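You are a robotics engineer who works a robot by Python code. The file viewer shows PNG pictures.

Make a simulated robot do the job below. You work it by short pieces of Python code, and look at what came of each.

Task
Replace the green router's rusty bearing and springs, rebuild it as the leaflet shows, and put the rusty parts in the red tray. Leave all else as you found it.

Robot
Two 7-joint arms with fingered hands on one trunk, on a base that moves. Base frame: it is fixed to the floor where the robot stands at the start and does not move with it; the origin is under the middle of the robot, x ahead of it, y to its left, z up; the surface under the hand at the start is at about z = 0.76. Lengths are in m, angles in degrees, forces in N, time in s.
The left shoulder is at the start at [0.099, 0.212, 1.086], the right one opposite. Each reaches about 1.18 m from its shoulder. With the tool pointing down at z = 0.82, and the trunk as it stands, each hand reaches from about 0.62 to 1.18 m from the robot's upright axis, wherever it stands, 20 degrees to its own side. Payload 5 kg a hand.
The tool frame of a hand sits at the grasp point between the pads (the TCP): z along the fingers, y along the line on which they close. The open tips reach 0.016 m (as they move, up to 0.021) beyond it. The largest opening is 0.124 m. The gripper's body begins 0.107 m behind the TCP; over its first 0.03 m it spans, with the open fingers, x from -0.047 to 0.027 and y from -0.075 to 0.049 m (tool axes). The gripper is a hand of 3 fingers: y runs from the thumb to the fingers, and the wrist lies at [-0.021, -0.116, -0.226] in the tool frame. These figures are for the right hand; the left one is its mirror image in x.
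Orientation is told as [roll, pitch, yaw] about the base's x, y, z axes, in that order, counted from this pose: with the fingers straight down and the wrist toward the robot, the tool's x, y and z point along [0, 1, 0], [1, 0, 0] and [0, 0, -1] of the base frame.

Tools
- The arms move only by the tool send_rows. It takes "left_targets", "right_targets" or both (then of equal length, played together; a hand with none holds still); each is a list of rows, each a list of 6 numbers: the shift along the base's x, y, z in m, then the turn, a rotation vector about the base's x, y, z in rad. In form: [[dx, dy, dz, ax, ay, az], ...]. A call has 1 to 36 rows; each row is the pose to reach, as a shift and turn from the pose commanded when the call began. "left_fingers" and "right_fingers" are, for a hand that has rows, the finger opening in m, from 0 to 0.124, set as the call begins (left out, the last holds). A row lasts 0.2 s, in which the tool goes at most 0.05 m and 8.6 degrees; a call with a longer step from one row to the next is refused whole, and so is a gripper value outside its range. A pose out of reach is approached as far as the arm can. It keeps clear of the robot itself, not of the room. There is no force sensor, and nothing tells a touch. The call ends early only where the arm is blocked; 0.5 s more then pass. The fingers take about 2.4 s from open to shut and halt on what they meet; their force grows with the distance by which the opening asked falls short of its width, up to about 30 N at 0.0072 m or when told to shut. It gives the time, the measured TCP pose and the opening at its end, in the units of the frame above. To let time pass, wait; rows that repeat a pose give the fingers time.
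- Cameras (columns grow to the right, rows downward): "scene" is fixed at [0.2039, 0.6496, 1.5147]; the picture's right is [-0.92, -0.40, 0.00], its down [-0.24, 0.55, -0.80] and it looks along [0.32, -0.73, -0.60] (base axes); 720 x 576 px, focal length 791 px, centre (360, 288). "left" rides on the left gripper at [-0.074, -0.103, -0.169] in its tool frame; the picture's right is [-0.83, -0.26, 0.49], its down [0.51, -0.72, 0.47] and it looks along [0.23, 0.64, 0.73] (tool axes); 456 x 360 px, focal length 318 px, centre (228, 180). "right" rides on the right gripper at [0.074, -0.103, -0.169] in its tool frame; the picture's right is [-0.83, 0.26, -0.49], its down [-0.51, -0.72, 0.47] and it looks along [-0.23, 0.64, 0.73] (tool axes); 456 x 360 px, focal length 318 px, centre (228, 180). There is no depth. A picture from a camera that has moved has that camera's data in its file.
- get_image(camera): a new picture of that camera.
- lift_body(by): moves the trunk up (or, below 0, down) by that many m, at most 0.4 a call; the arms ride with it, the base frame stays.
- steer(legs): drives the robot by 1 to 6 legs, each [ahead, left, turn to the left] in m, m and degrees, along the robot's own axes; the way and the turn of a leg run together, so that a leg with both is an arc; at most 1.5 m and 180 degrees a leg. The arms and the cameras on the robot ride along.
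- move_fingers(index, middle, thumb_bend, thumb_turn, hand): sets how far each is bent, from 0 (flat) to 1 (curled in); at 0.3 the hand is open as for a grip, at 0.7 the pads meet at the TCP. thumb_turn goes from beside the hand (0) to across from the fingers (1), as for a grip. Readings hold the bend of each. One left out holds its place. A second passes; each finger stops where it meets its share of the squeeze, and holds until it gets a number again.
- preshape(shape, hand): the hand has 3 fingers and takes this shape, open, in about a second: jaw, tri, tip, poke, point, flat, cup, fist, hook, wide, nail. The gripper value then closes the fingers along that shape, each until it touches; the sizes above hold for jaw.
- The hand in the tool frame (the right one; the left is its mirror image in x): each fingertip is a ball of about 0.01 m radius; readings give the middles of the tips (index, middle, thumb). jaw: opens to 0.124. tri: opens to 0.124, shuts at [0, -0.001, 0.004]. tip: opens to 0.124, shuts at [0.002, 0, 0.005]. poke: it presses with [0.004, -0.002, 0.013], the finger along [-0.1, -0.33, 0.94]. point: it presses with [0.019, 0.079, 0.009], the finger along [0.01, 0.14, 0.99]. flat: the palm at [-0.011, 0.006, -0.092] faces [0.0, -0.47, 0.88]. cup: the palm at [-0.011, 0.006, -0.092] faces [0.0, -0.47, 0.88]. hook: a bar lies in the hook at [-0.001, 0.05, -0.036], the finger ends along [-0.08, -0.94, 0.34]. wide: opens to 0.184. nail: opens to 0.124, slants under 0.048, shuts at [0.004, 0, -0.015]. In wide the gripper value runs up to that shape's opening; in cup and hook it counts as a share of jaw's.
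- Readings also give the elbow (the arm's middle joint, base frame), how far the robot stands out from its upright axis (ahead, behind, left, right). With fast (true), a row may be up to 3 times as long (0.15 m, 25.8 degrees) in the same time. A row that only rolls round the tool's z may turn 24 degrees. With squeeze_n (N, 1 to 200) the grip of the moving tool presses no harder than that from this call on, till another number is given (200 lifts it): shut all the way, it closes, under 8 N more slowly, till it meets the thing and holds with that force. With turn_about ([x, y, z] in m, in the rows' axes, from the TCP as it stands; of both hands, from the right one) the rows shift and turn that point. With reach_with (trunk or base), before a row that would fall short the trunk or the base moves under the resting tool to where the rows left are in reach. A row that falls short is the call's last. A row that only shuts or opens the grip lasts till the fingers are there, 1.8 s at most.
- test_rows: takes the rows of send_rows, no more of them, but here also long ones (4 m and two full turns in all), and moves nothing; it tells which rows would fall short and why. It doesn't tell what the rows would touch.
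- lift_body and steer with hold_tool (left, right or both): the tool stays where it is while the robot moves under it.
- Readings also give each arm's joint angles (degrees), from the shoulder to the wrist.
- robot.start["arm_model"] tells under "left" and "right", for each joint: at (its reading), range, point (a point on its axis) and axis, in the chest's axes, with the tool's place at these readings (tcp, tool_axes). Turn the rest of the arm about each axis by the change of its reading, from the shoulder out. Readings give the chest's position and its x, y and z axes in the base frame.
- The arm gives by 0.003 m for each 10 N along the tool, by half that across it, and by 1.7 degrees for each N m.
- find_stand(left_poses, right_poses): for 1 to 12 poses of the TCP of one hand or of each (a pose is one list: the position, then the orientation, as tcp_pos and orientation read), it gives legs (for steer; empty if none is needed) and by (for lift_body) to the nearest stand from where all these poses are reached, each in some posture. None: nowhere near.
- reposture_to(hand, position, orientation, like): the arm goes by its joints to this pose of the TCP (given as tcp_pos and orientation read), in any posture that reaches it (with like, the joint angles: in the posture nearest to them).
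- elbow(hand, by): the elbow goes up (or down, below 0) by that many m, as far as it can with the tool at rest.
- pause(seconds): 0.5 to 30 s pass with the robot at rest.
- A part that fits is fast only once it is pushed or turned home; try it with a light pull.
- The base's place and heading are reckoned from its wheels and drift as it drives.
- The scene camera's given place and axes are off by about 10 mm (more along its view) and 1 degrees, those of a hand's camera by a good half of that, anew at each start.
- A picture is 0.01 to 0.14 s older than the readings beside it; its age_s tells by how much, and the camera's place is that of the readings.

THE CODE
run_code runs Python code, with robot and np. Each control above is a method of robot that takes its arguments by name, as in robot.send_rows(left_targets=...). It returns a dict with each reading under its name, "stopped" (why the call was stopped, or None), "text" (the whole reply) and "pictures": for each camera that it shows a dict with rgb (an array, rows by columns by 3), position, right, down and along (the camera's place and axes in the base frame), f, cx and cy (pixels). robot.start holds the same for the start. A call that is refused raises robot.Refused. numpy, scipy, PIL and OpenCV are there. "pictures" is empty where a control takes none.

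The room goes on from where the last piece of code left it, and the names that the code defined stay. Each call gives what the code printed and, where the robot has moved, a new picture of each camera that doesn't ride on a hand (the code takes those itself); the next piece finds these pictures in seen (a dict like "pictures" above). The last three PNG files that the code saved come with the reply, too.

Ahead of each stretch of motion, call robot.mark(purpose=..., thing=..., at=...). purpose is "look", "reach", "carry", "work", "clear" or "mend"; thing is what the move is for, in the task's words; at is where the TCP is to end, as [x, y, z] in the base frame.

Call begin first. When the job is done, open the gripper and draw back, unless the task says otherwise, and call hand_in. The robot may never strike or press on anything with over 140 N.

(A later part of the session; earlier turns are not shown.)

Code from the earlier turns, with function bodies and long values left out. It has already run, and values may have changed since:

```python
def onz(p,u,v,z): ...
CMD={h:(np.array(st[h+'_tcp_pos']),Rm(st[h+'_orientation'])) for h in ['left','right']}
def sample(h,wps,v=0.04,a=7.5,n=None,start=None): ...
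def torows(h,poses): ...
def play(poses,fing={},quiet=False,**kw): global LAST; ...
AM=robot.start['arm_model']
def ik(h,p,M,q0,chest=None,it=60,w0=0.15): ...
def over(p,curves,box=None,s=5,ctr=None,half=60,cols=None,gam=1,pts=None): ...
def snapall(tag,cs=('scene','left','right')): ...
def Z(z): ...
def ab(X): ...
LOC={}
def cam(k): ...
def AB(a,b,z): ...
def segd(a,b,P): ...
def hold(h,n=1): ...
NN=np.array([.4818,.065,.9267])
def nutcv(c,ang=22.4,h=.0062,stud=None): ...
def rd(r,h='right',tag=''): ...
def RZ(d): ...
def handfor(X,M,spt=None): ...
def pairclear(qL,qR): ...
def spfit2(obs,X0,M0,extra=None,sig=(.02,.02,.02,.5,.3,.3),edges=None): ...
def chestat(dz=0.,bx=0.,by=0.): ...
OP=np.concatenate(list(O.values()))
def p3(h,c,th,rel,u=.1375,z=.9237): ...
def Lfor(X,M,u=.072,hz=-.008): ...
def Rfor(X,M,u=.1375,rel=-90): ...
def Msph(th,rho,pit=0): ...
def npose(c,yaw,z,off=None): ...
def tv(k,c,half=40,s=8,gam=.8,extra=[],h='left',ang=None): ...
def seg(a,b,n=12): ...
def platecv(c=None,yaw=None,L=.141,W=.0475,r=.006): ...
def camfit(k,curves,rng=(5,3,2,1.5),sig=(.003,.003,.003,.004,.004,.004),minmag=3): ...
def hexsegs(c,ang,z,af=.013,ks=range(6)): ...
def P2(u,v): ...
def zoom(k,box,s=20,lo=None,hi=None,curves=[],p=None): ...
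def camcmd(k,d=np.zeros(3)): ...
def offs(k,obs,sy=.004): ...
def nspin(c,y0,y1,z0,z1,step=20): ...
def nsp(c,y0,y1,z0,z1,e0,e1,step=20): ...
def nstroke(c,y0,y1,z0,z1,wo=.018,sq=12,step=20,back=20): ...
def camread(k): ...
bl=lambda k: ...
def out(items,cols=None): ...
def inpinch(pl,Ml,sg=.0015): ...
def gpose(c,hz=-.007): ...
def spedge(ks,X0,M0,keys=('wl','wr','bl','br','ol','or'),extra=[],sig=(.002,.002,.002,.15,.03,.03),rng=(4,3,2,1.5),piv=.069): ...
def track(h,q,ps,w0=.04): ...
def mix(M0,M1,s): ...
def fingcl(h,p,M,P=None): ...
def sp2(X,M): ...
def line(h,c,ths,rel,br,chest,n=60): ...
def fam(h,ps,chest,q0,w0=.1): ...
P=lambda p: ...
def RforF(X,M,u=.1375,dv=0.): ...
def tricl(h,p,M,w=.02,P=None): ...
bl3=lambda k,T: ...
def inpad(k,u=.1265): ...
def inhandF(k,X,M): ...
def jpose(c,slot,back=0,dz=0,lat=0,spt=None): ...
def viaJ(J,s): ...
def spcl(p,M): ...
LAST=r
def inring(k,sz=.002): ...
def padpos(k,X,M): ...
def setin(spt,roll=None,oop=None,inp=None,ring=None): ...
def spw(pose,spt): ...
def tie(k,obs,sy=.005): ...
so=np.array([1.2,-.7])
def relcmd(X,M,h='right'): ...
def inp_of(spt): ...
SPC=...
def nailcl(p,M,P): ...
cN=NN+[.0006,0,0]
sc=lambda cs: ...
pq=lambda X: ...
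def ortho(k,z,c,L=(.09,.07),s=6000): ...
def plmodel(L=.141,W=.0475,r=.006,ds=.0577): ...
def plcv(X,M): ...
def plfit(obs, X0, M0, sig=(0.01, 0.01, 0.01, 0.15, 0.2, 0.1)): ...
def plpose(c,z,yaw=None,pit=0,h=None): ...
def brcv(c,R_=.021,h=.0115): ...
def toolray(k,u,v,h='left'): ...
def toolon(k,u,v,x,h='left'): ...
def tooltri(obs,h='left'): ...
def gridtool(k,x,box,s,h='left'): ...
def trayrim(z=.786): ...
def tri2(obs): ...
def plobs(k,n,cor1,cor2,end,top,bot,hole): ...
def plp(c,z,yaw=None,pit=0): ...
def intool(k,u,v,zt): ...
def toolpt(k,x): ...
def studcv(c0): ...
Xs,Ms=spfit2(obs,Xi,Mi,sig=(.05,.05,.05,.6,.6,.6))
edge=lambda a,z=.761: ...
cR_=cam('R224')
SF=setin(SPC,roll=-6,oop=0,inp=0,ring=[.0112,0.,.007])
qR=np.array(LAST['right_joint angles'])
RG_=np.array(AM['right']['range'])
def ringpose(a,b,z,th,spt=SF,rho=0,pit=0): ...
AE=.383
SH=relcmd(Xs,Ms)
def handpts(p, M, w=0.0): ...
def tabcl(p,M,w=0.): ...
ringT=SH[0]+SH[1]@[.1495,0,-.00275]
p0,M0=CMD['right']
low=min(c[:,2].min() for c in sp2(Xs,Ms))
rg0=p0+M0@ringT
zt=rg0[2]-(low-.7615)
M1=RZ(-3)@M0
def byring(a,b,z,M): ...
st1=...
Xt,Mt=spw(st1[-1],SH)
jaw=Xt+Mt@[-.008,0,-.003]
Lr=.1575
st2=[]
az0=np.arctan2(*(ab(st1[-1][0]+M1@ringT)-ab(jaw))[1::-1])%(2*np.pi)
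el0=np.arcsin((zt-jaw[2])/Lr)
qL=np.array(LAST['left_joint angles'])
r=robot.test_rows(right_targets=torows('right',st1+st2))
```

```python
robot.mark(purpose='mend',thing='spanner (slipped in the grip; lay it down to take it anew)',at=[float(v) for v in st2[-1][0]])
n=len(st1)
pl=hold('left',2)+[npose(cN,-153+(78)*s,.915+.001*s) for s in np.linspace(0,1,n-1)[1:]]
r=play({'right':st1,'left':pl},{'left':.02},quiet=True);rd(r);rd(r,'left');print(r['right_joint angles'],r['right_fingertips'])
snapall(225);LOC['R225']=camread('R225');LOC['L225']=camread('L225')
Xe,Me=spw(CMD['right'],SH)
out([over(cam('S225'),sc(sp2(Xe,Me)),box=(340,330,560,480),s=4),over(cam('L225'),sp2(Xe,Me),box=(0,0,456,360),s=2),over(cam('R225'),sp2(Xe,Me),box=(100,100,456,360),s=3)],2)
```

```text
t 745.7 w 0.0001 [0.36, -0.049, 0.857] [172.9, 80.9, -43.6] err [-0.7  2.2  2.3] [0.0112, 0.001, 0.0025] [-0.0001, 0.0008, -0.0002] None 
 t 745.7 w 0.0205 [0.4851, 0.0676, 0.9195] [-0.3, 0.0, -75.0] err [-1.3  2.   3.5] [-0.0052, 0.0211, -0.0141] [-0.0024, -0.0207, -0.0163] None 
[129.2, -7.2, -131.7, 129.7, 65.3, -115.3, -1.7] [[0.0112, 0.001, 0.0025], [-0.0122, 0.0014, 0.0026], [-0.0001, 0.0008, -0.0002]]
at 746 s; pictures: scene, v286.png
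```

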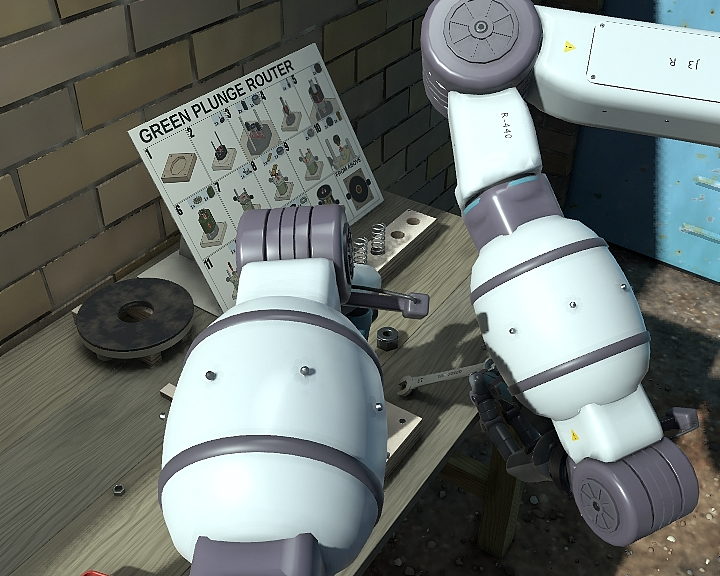

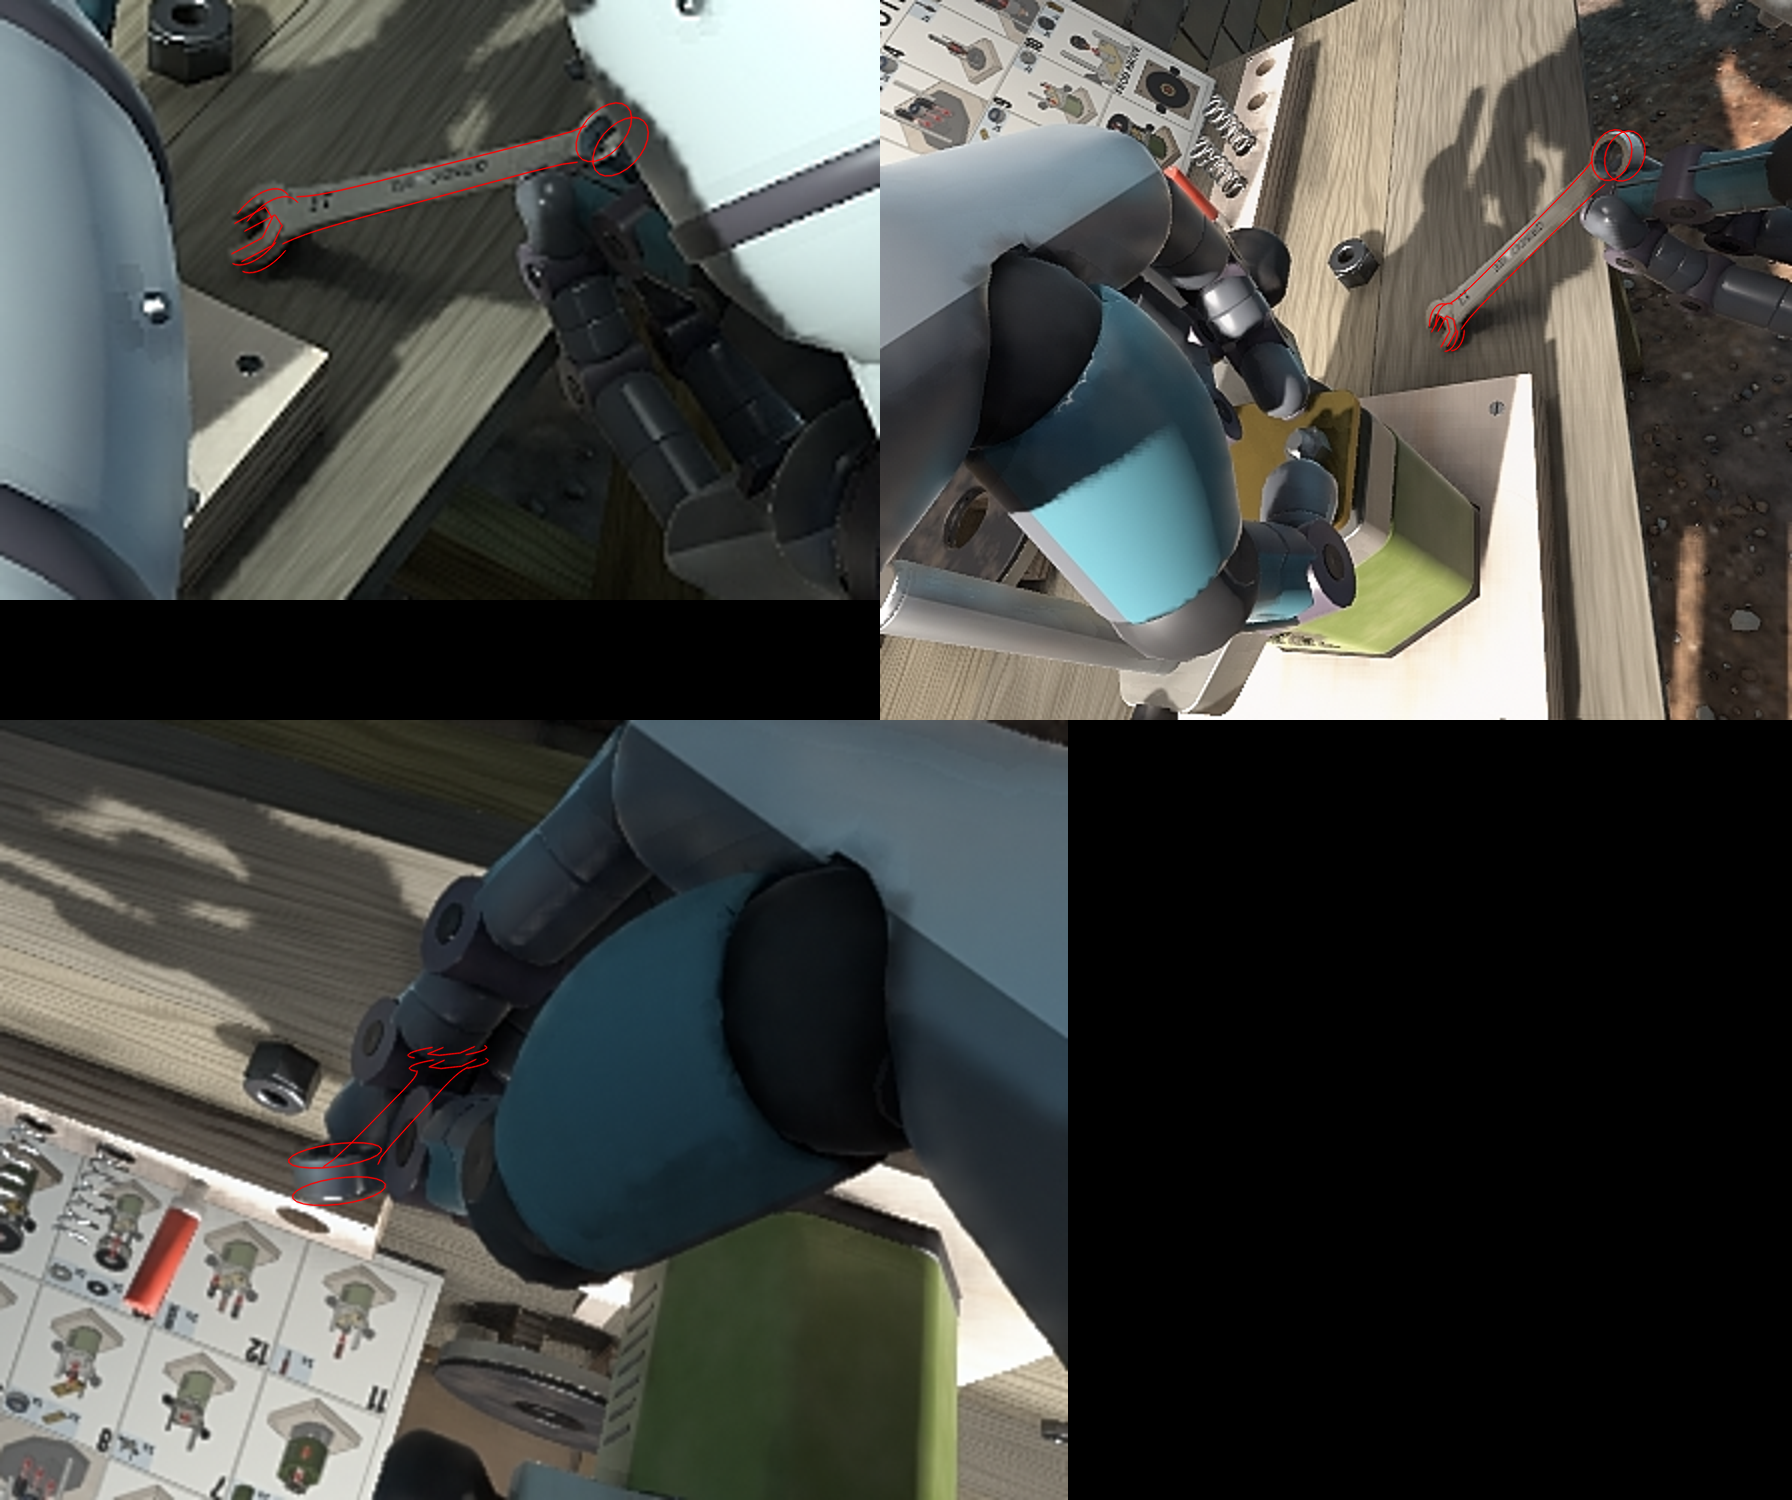

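```python
r=play({'right':st2[:7]},quiet=True);rd(r);print(r['right_joint angles'],r['right_fingertips'])
snapall(226);LOC['R226']=camread('R226');LOC['L226']=camread('L226')
out([over(cam('S226'),[],box=(360,350,560,480),s=4),over(cam('L226'),edge(AE),box=(250,60,456,220),s=4),over(cam('R226'),[],box=(170,180,330,300),s=5)],2)
```

```text
t 747.5 w 0.0001 [0.3283, -0.0668, 0.7951] [173.2, 80.7, -43.4] err [-0.1  1.3  2.4] [0.0118, 0.0026, 0.0041] [0.0008, 0.0017, 0.0] None 
[122.0, -10.1, -138.3, 128.1, 62.2, -115.7, 4.8] [[0.0118, 0.0026, 0.0041], [-0.0138, 0.0027, 0.0032], [0.0008, 0.0017, 0.0]]
at 747 s; pictures: scene, v287.png
```

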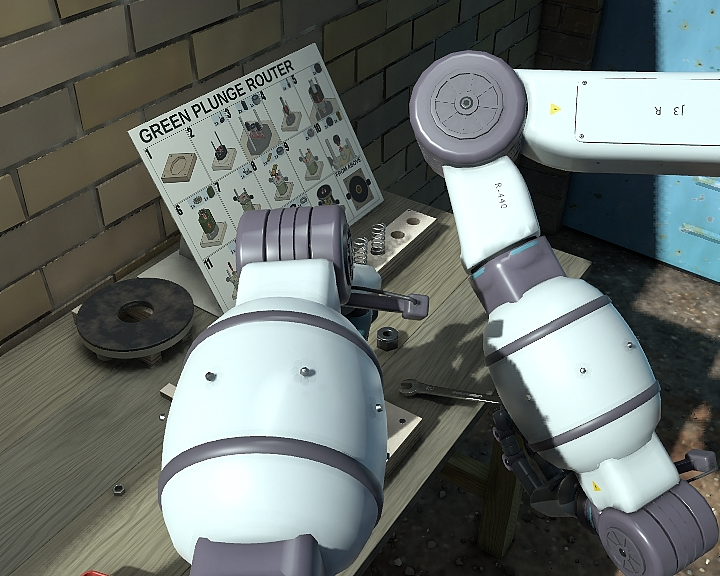

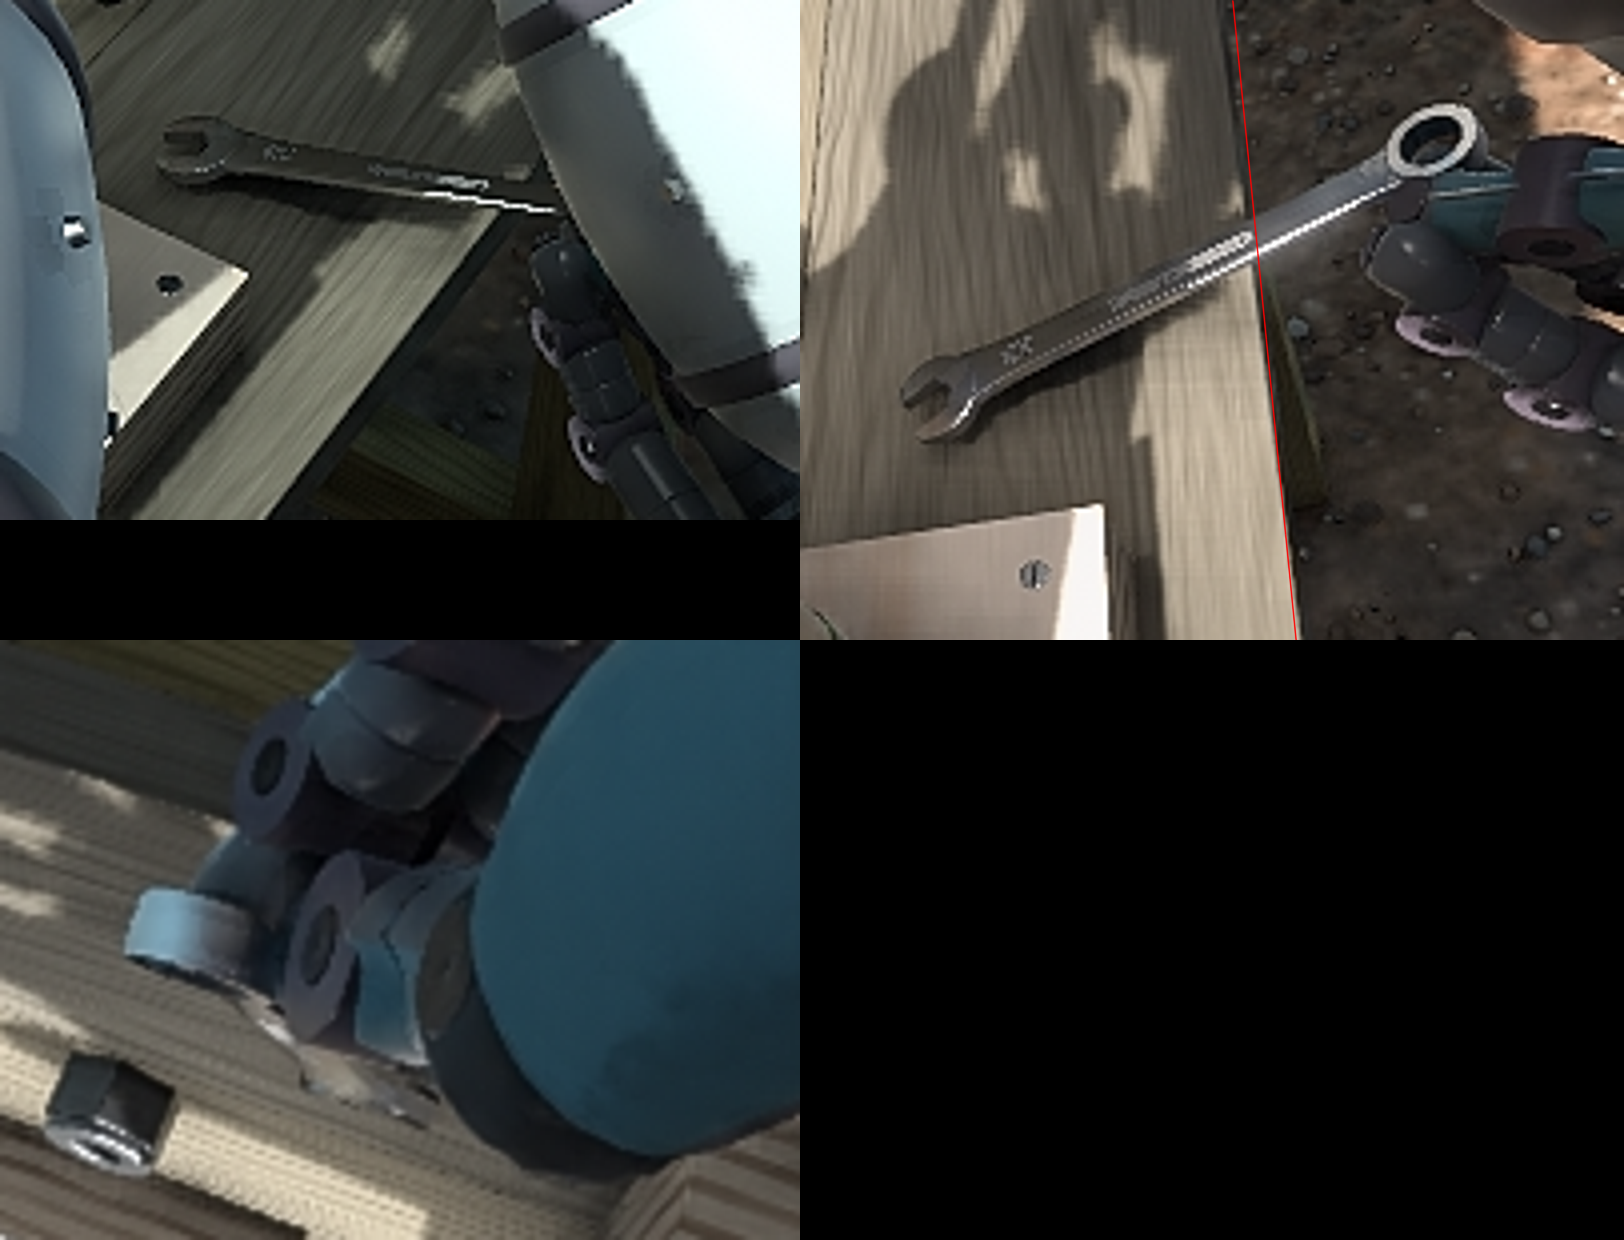

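```python
Mi=Msph(183,0,-15);Xi=AB(.478,.01,.767)
fl=lambda X,M:[(X[2]-.767)/.002]
obs=[('L226','ring',250+(1432-800)/4,60+142/4),('L226','tl',250+(918-800)/4,60+437/4,1.),('L226','tr',250+(903-800)/4,60+390/4,1.),('L226','n13',250+(1018-800)/4,60+350/4),('S226','n13',360+280/4-so[0],350+152/4-so[1],.7)]
for o_ in (obs,[obs[0],('L226','tr')+obs[1][2:],('L226','tl')+obs[2][2:]]+obs[3:]):
    X2,M2=spfit2(o_,Xi,Mi,extra=fl,sig=(.02,.02,.02,.1,.3,.3));print(ab(X2),ab(X2+M2@[.1495,0,0]))
out([zoom('L226',(265,75,435,185),8,curves=sp2(X2,M2)+edge(AE)),zoom('S226',(390,370,510,420),5,curves=sc(sp2(X2,M2)))])
```

```text
res [-0.8 -0.1 -2.9 -7.9  0.1  6.8  1.9  0.8  0.8  0.2  0.8] sd [0.0006 0.0011 0.0011 0.0762 0.0361 0.0575]
X [ 0.4722 -0.0863  0.7687] roll,pitch,yaw [-37.9 -13.7 178.4]
[ 0.4801 -0.0005  0.7687] [ 0.3365 -0.0224  0.8041]
res [-0.6  0.4 -0.1 -1.3 -0.1  2.2  1.1 -0.   0.7 -0.9  1.1] sd [0.0007 0.0012 0.0013 0.0852 0.0466 0.0346]
X [ 0.4719 -0.0853  0.7693] roll,pitch,yaw [  5.2 -15.7 177. ]
[0.4795 0.0004 0.7693] [ 0.3368 -0.0178  0.8098]
at 747 s; pictures: v288.png
```

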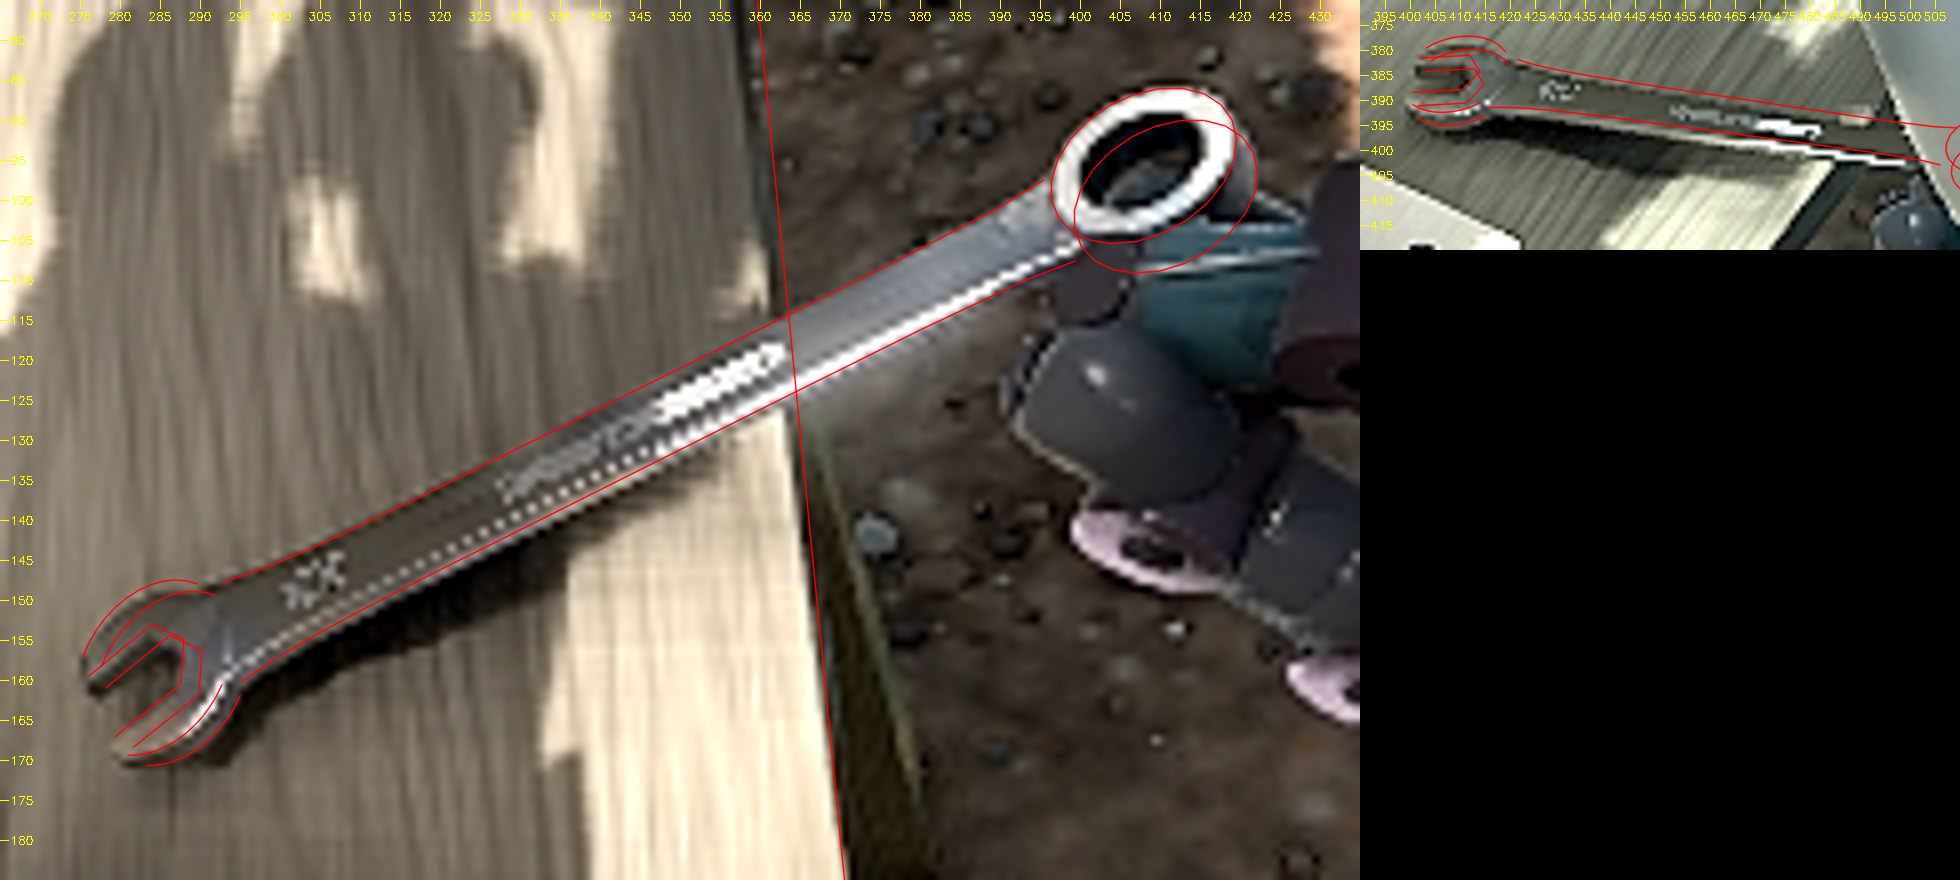

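```python
AE=.385
for th in(178,183,190): print(th,tabcl(*ringpose(.334,-.03,.763,th),w=.016))
ps=st2[7:];ps=ps[:-1]+[(ps[-1][0]+Z(.004),ps[-1][1]),(ps[-1][0]-Z(.002),ps[-1][1]),(ps[-1][0]-Z(.007),ps[-1][1])]
r=play({'right':ps},quiet=True);rd(r);print(r['right_joint angles'],r['right_fingertips'])
snapall(227);LOC['R227']=camread('R227');LOC['L227']=camread('L227')
out([over(cam('S227'),[],box=(360,350,560,480),s=4),over(cam('L227'),edge(AE),box=(250,60,456,220),s=4),over(cam('R227'),[],box=(170,180,330,300),s=5)],2)
```

```text
178 [0.046 0.02  0.041 0.017 0.04  0.03  0.007]
183 [0.049 0.024 0.041 0.018 0.045 0.031 0.016]
190 [0.054 0.03  0.041 0.019 0.051 0.032 0.029]
 t 749.0 w 0.0001 [0.3235, -0.0792, 0.753] [173.4, 80.5, -43.1] err [0.1 1.1 5.6] [0.0123, 0.0044, 0.0044] [0.0004, -0.0006, 0.0013] None 
[117.2, -10.2, -142.6, 124.9, 58.3, -115.0, 5.9] [[0.0123, 0.0044, 0.0044], [-0.013, 0.0006, 0.0027], [0.0004, -0.0006, 0.0013]]
at 749 s; pictures: scene, v289.png
```

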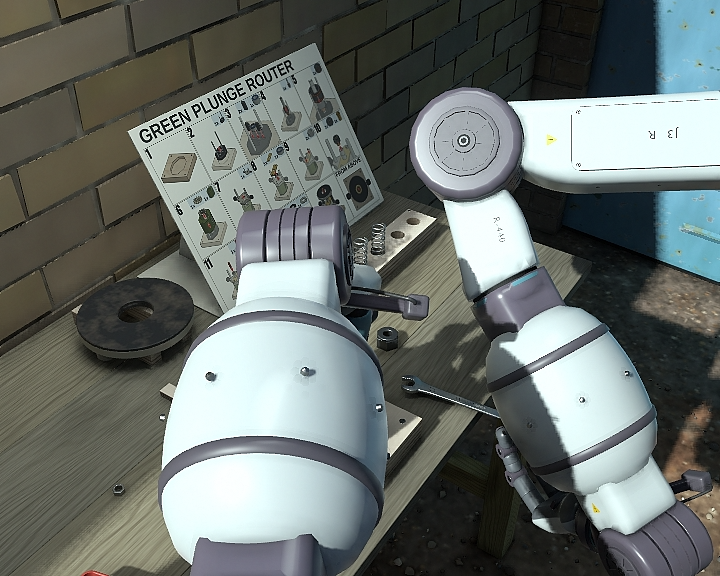

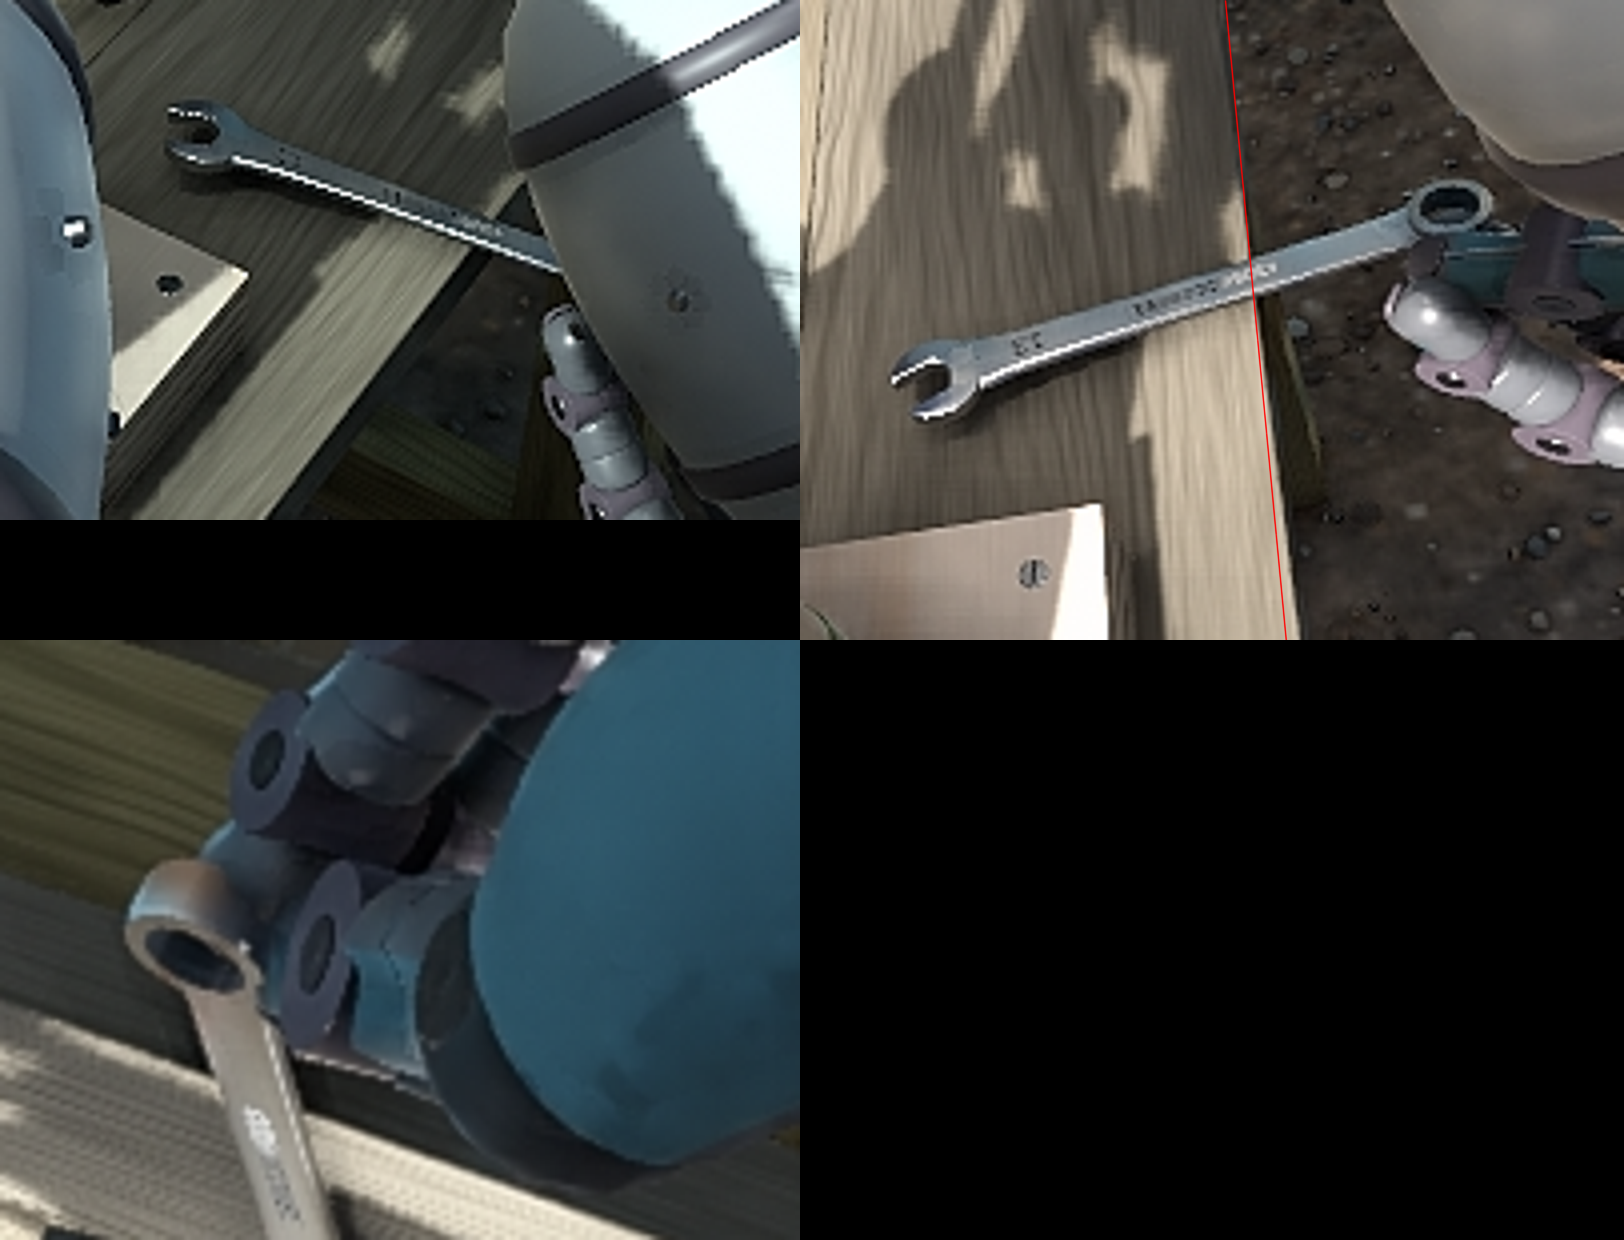

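```python
obs=[('L227','ring',250+(1450-800)/4,60+203/4),('L227','tr',250+(915-800)/4,60+412/4,1.),('L227','tl',250+(893-800)/4,60+380/4,1.),('L227','n13',250+(1027-800)/4,60+343/4),('S227','n13',360+290/4-so[0],350+157/4-so[1],.7),('R227','ring',170+191/5,180+(954-640)/5)]
X2,M2=spfit2(obs,X2,Msph(180,0,0),sig=(.02,.02,.02,.1,.3,.3));print(ab(X2),ab(X2+M2@[.1495,0,0]))
inhandF('R227',X2,M2);padpos('R227',X2,M2)
out([zoom('L227',(265,85,435,185),7,curves=sp2(X2,M2)+edge(AE)),zoom('R227',(185,205,265,300),7,curves=sp2(X2,M2))])
```

```text
res [-1.8  0.6 -0.5 -0.1  0.   0.   2.2  0.2  1.6 -0.7  0.1  0.4] sd [0.001  0.0037 0.0046 0.0881 0.0309 0.0254]
X [ 0.4694 -0.0864  0.7758] roll,pitch,yaw [   1.4    6.7 -175.6]
[ 0.4773 -0.0011  0.7758] [ 0.3336 -0.0387  0.7584]
R227 ring mid in tool [ 0.016  -0.0008  0.0099] seat [-0.0813 -0.0021  0.1234] rot [ -5.4   0.5 -49.4]
tips in spanner frame (u,v,w from mid-plane) mm [[151.3, -5.9, -5.7], [136.1, -26.4, -4.0], [145.9, -17.3, -1.8]]
at 749 s; pictures: v290.png
```

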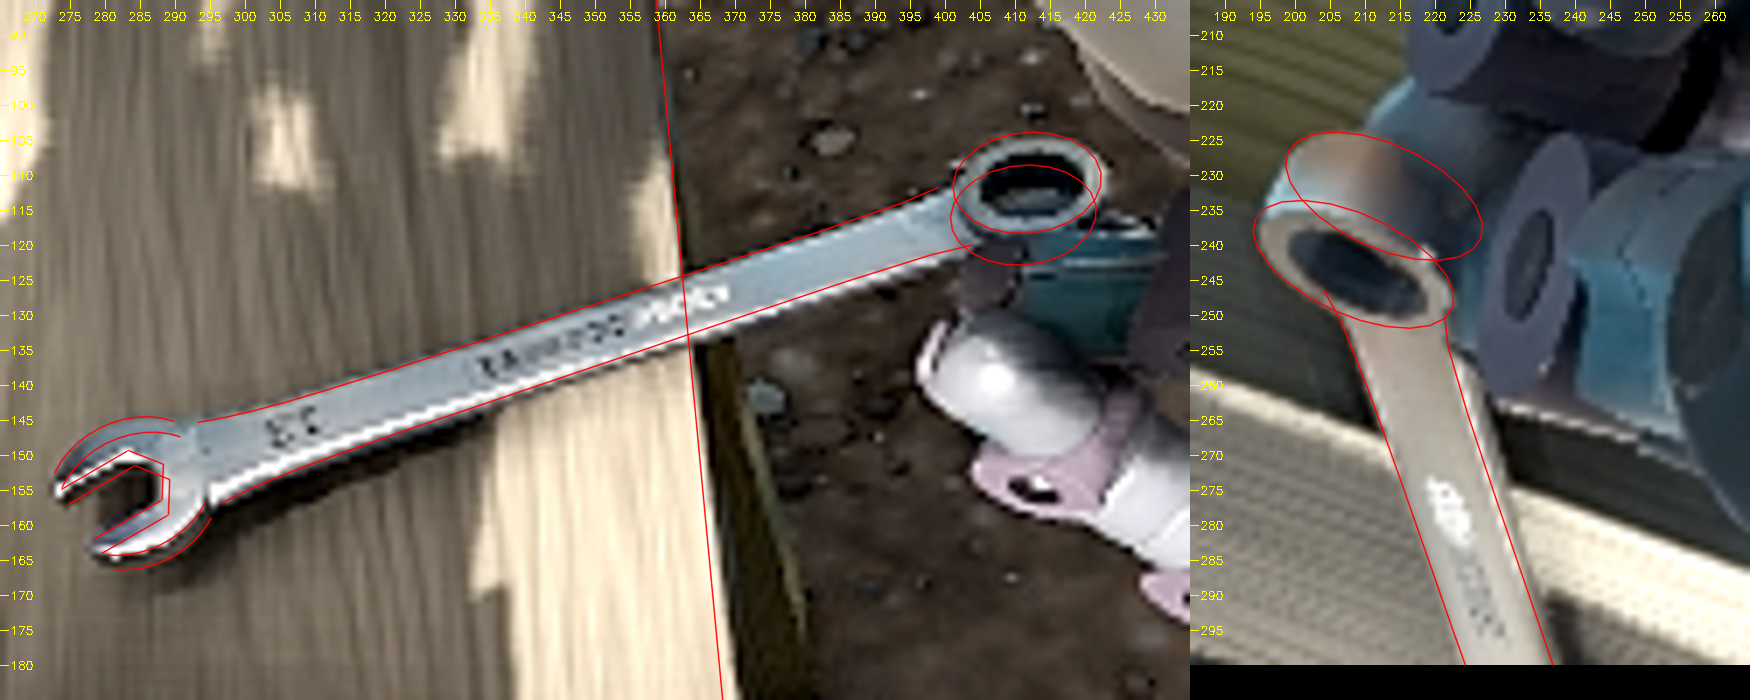

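```python
p,M=CMD['right'];dU=-np.r_[M2[:2,0],0]*.005
r=play({'right':[(p+dU*.5+Z(.002),M),(p+dU+Z(.005),M)]},quiet=True)
r=play({'right':[(p+dU+Z(.0065),M),(p+dU+Z(.007),M),(p+dU+Z(.007),M)]},{'right':.014},quiet=True);rd(r);print(r['right_joint angles'],r['right_fingertips'])
snapall(228);LOC['R228']=camread('R228');LOC['L228']=camread('L228')
out([zoom('L228',(265,85,435,185),7,curves=edge(AE)),zoom('R228',(185,205,265,300),7),zoom('S228',(390,365,510,430),7)],2)
```

```text
t 751.0 w 0.011 [0.328, -0.0793, 0.7601] [172.8, 80.7, -43.7] err [-0.4  0.7  5.7] [0.0145, 0.0167, 0.0048] [0.0019, -0.0116, 0.0015] None 
[117.9, -9.1, -141.7, 125.6, 58.0, -115.3, 4.8] [[0.0145, 0.0167, 0.0048], [-0.0115, 0.0111, 0.0031], [0.0019, -0.0116, 0.0015]]
at 751 s; pictures: scene, v291.png
```

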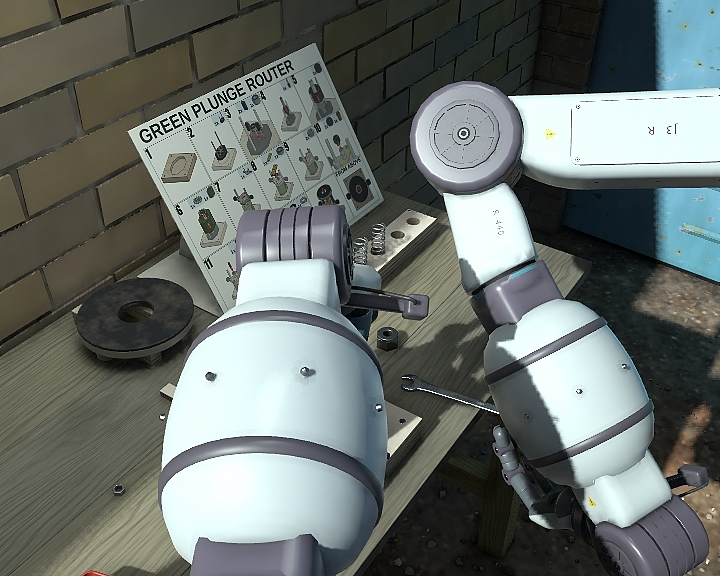

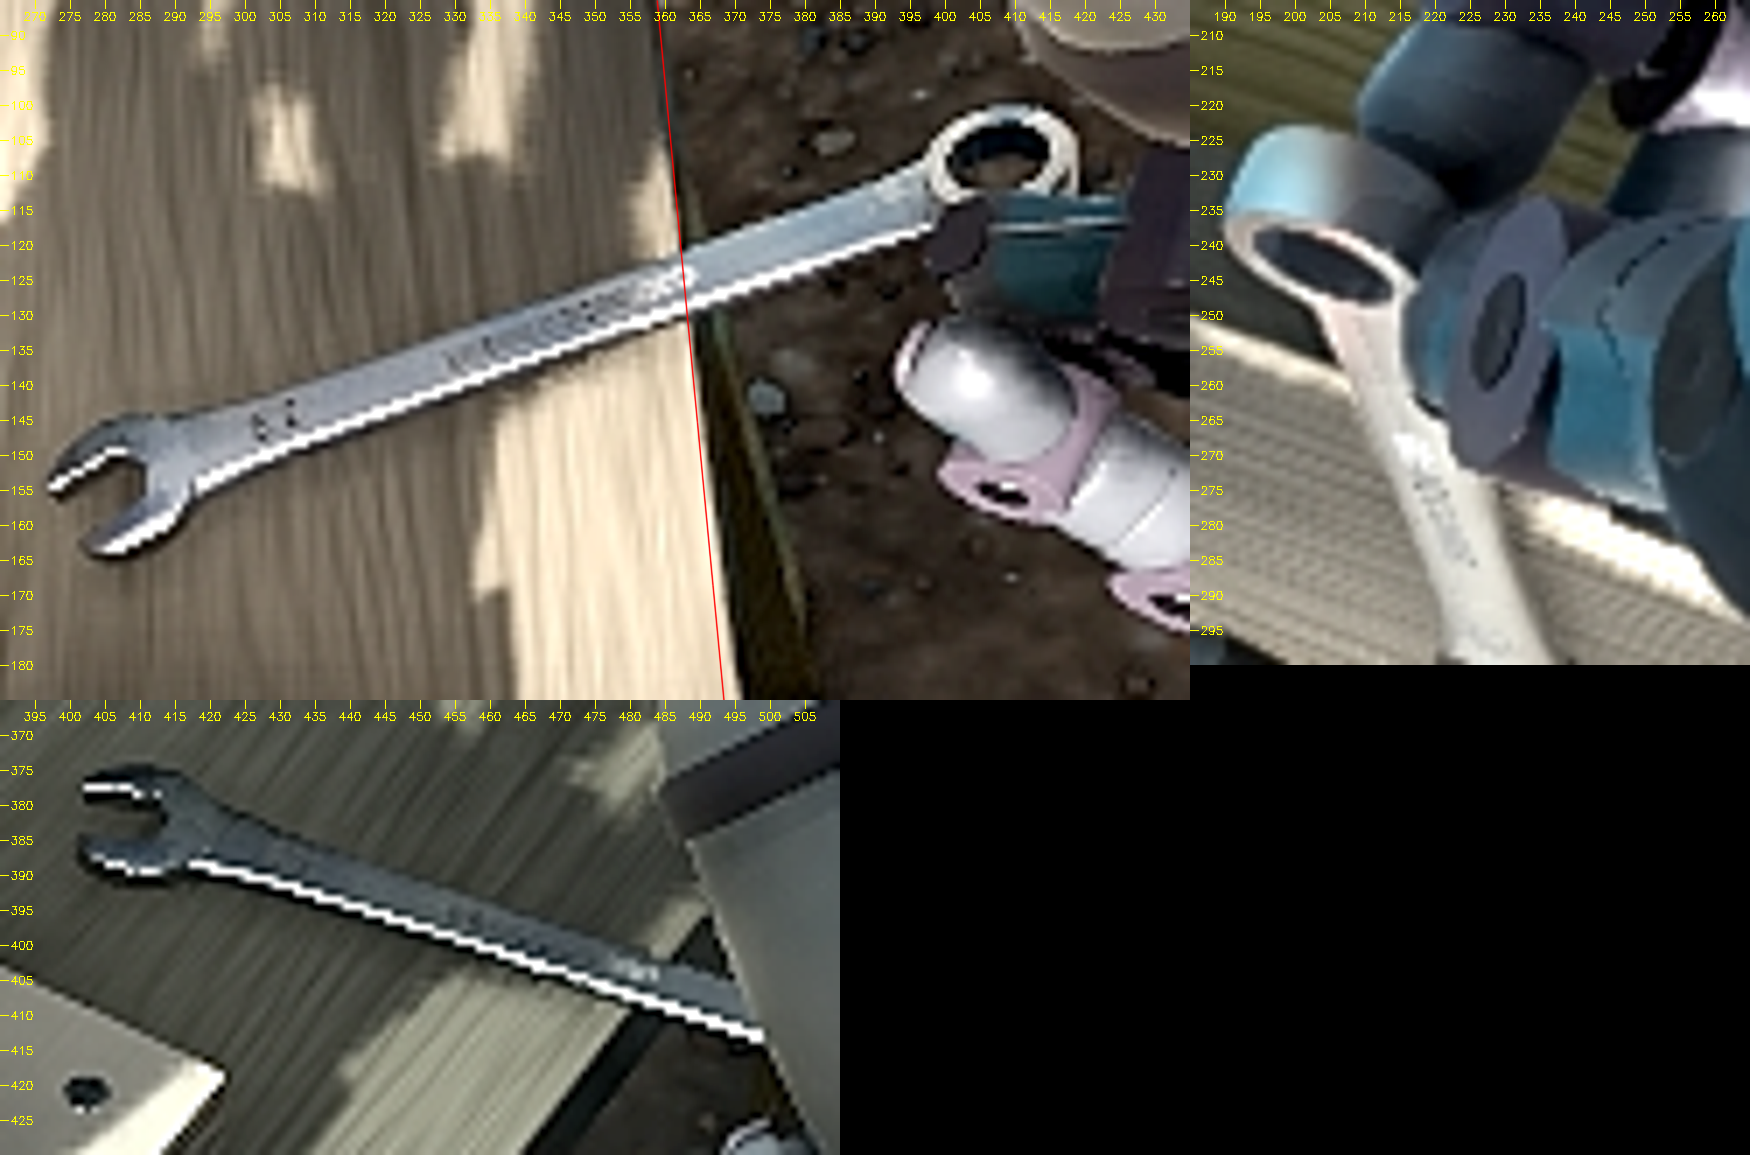

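```python
fl=lambda X,M:[(X[2]-.7665)/.0005,(M[2,0]+.005)/.006,M[2,1]/.01]
obs=[('L228','ring',408.3,107.3),('L228','tr',278.3,162,1.),('L228','tl',272.3,154.5,1.),('L228','n13',304.5,145.3),('S228','tl',401.8-so[0],377-so[1],1.),('S228','tr',401.5-so[0],385-so[1],1.),('R228','ring',203.7,243)]
XT,MT=spfit2(obs,X2,Msph(184,0,0),extra=fl,sig=(.02,.02,.02,.1,.3,.3));print(ab(XT),ab(XT+MT@[.1495,0,0]))
inhandF('R228',XT,MT);padpos('R228',XT,MT)
out([zoom('L228',(265,85,435,185),7,curves=sp2(XT,MT)+edge(AE)),zoom('R228',(185,205,265,300),7,curves=sp2(XT,MT)),zoom('L228',(195,200,235,240),18,curves=nutcv(NN,22.4,stud=.9312)),zoom('L228',(195,200,235,240),18)],2)
```

```text
res [-1.7 -1.9 -1.3  0.7  0.4  0.7  1.6 -0.2  0.8 -0.3  0.1 -0.9  1.4 -0.5  0.4  0.6  0.1] sd [0.0003 0.0007 0.0004 0.0099 0.0033 0.0053]
X [ 0.4738 -0.0948  0.7667] roll,pitch,yaw [   0.     0.1 -178. ]
[ 0.4831 -0.0086  0.7667] [ 0.337  -0.0403  0.7665]
R228 ring mid in tool [ 0.0187 -0.0018  0.0099] seat [-0.0747  0.0148  0.1254] rot [ -6.5  -6.4 -51. ]
tips in spanner frame (u,v,w from mid-plane) mm [[148.7, -4.3, -19.1], [134.4, -26.3, -14.3], [146.5, -19.4, 8.1]]
at 751 s; pictures: v292.png
```

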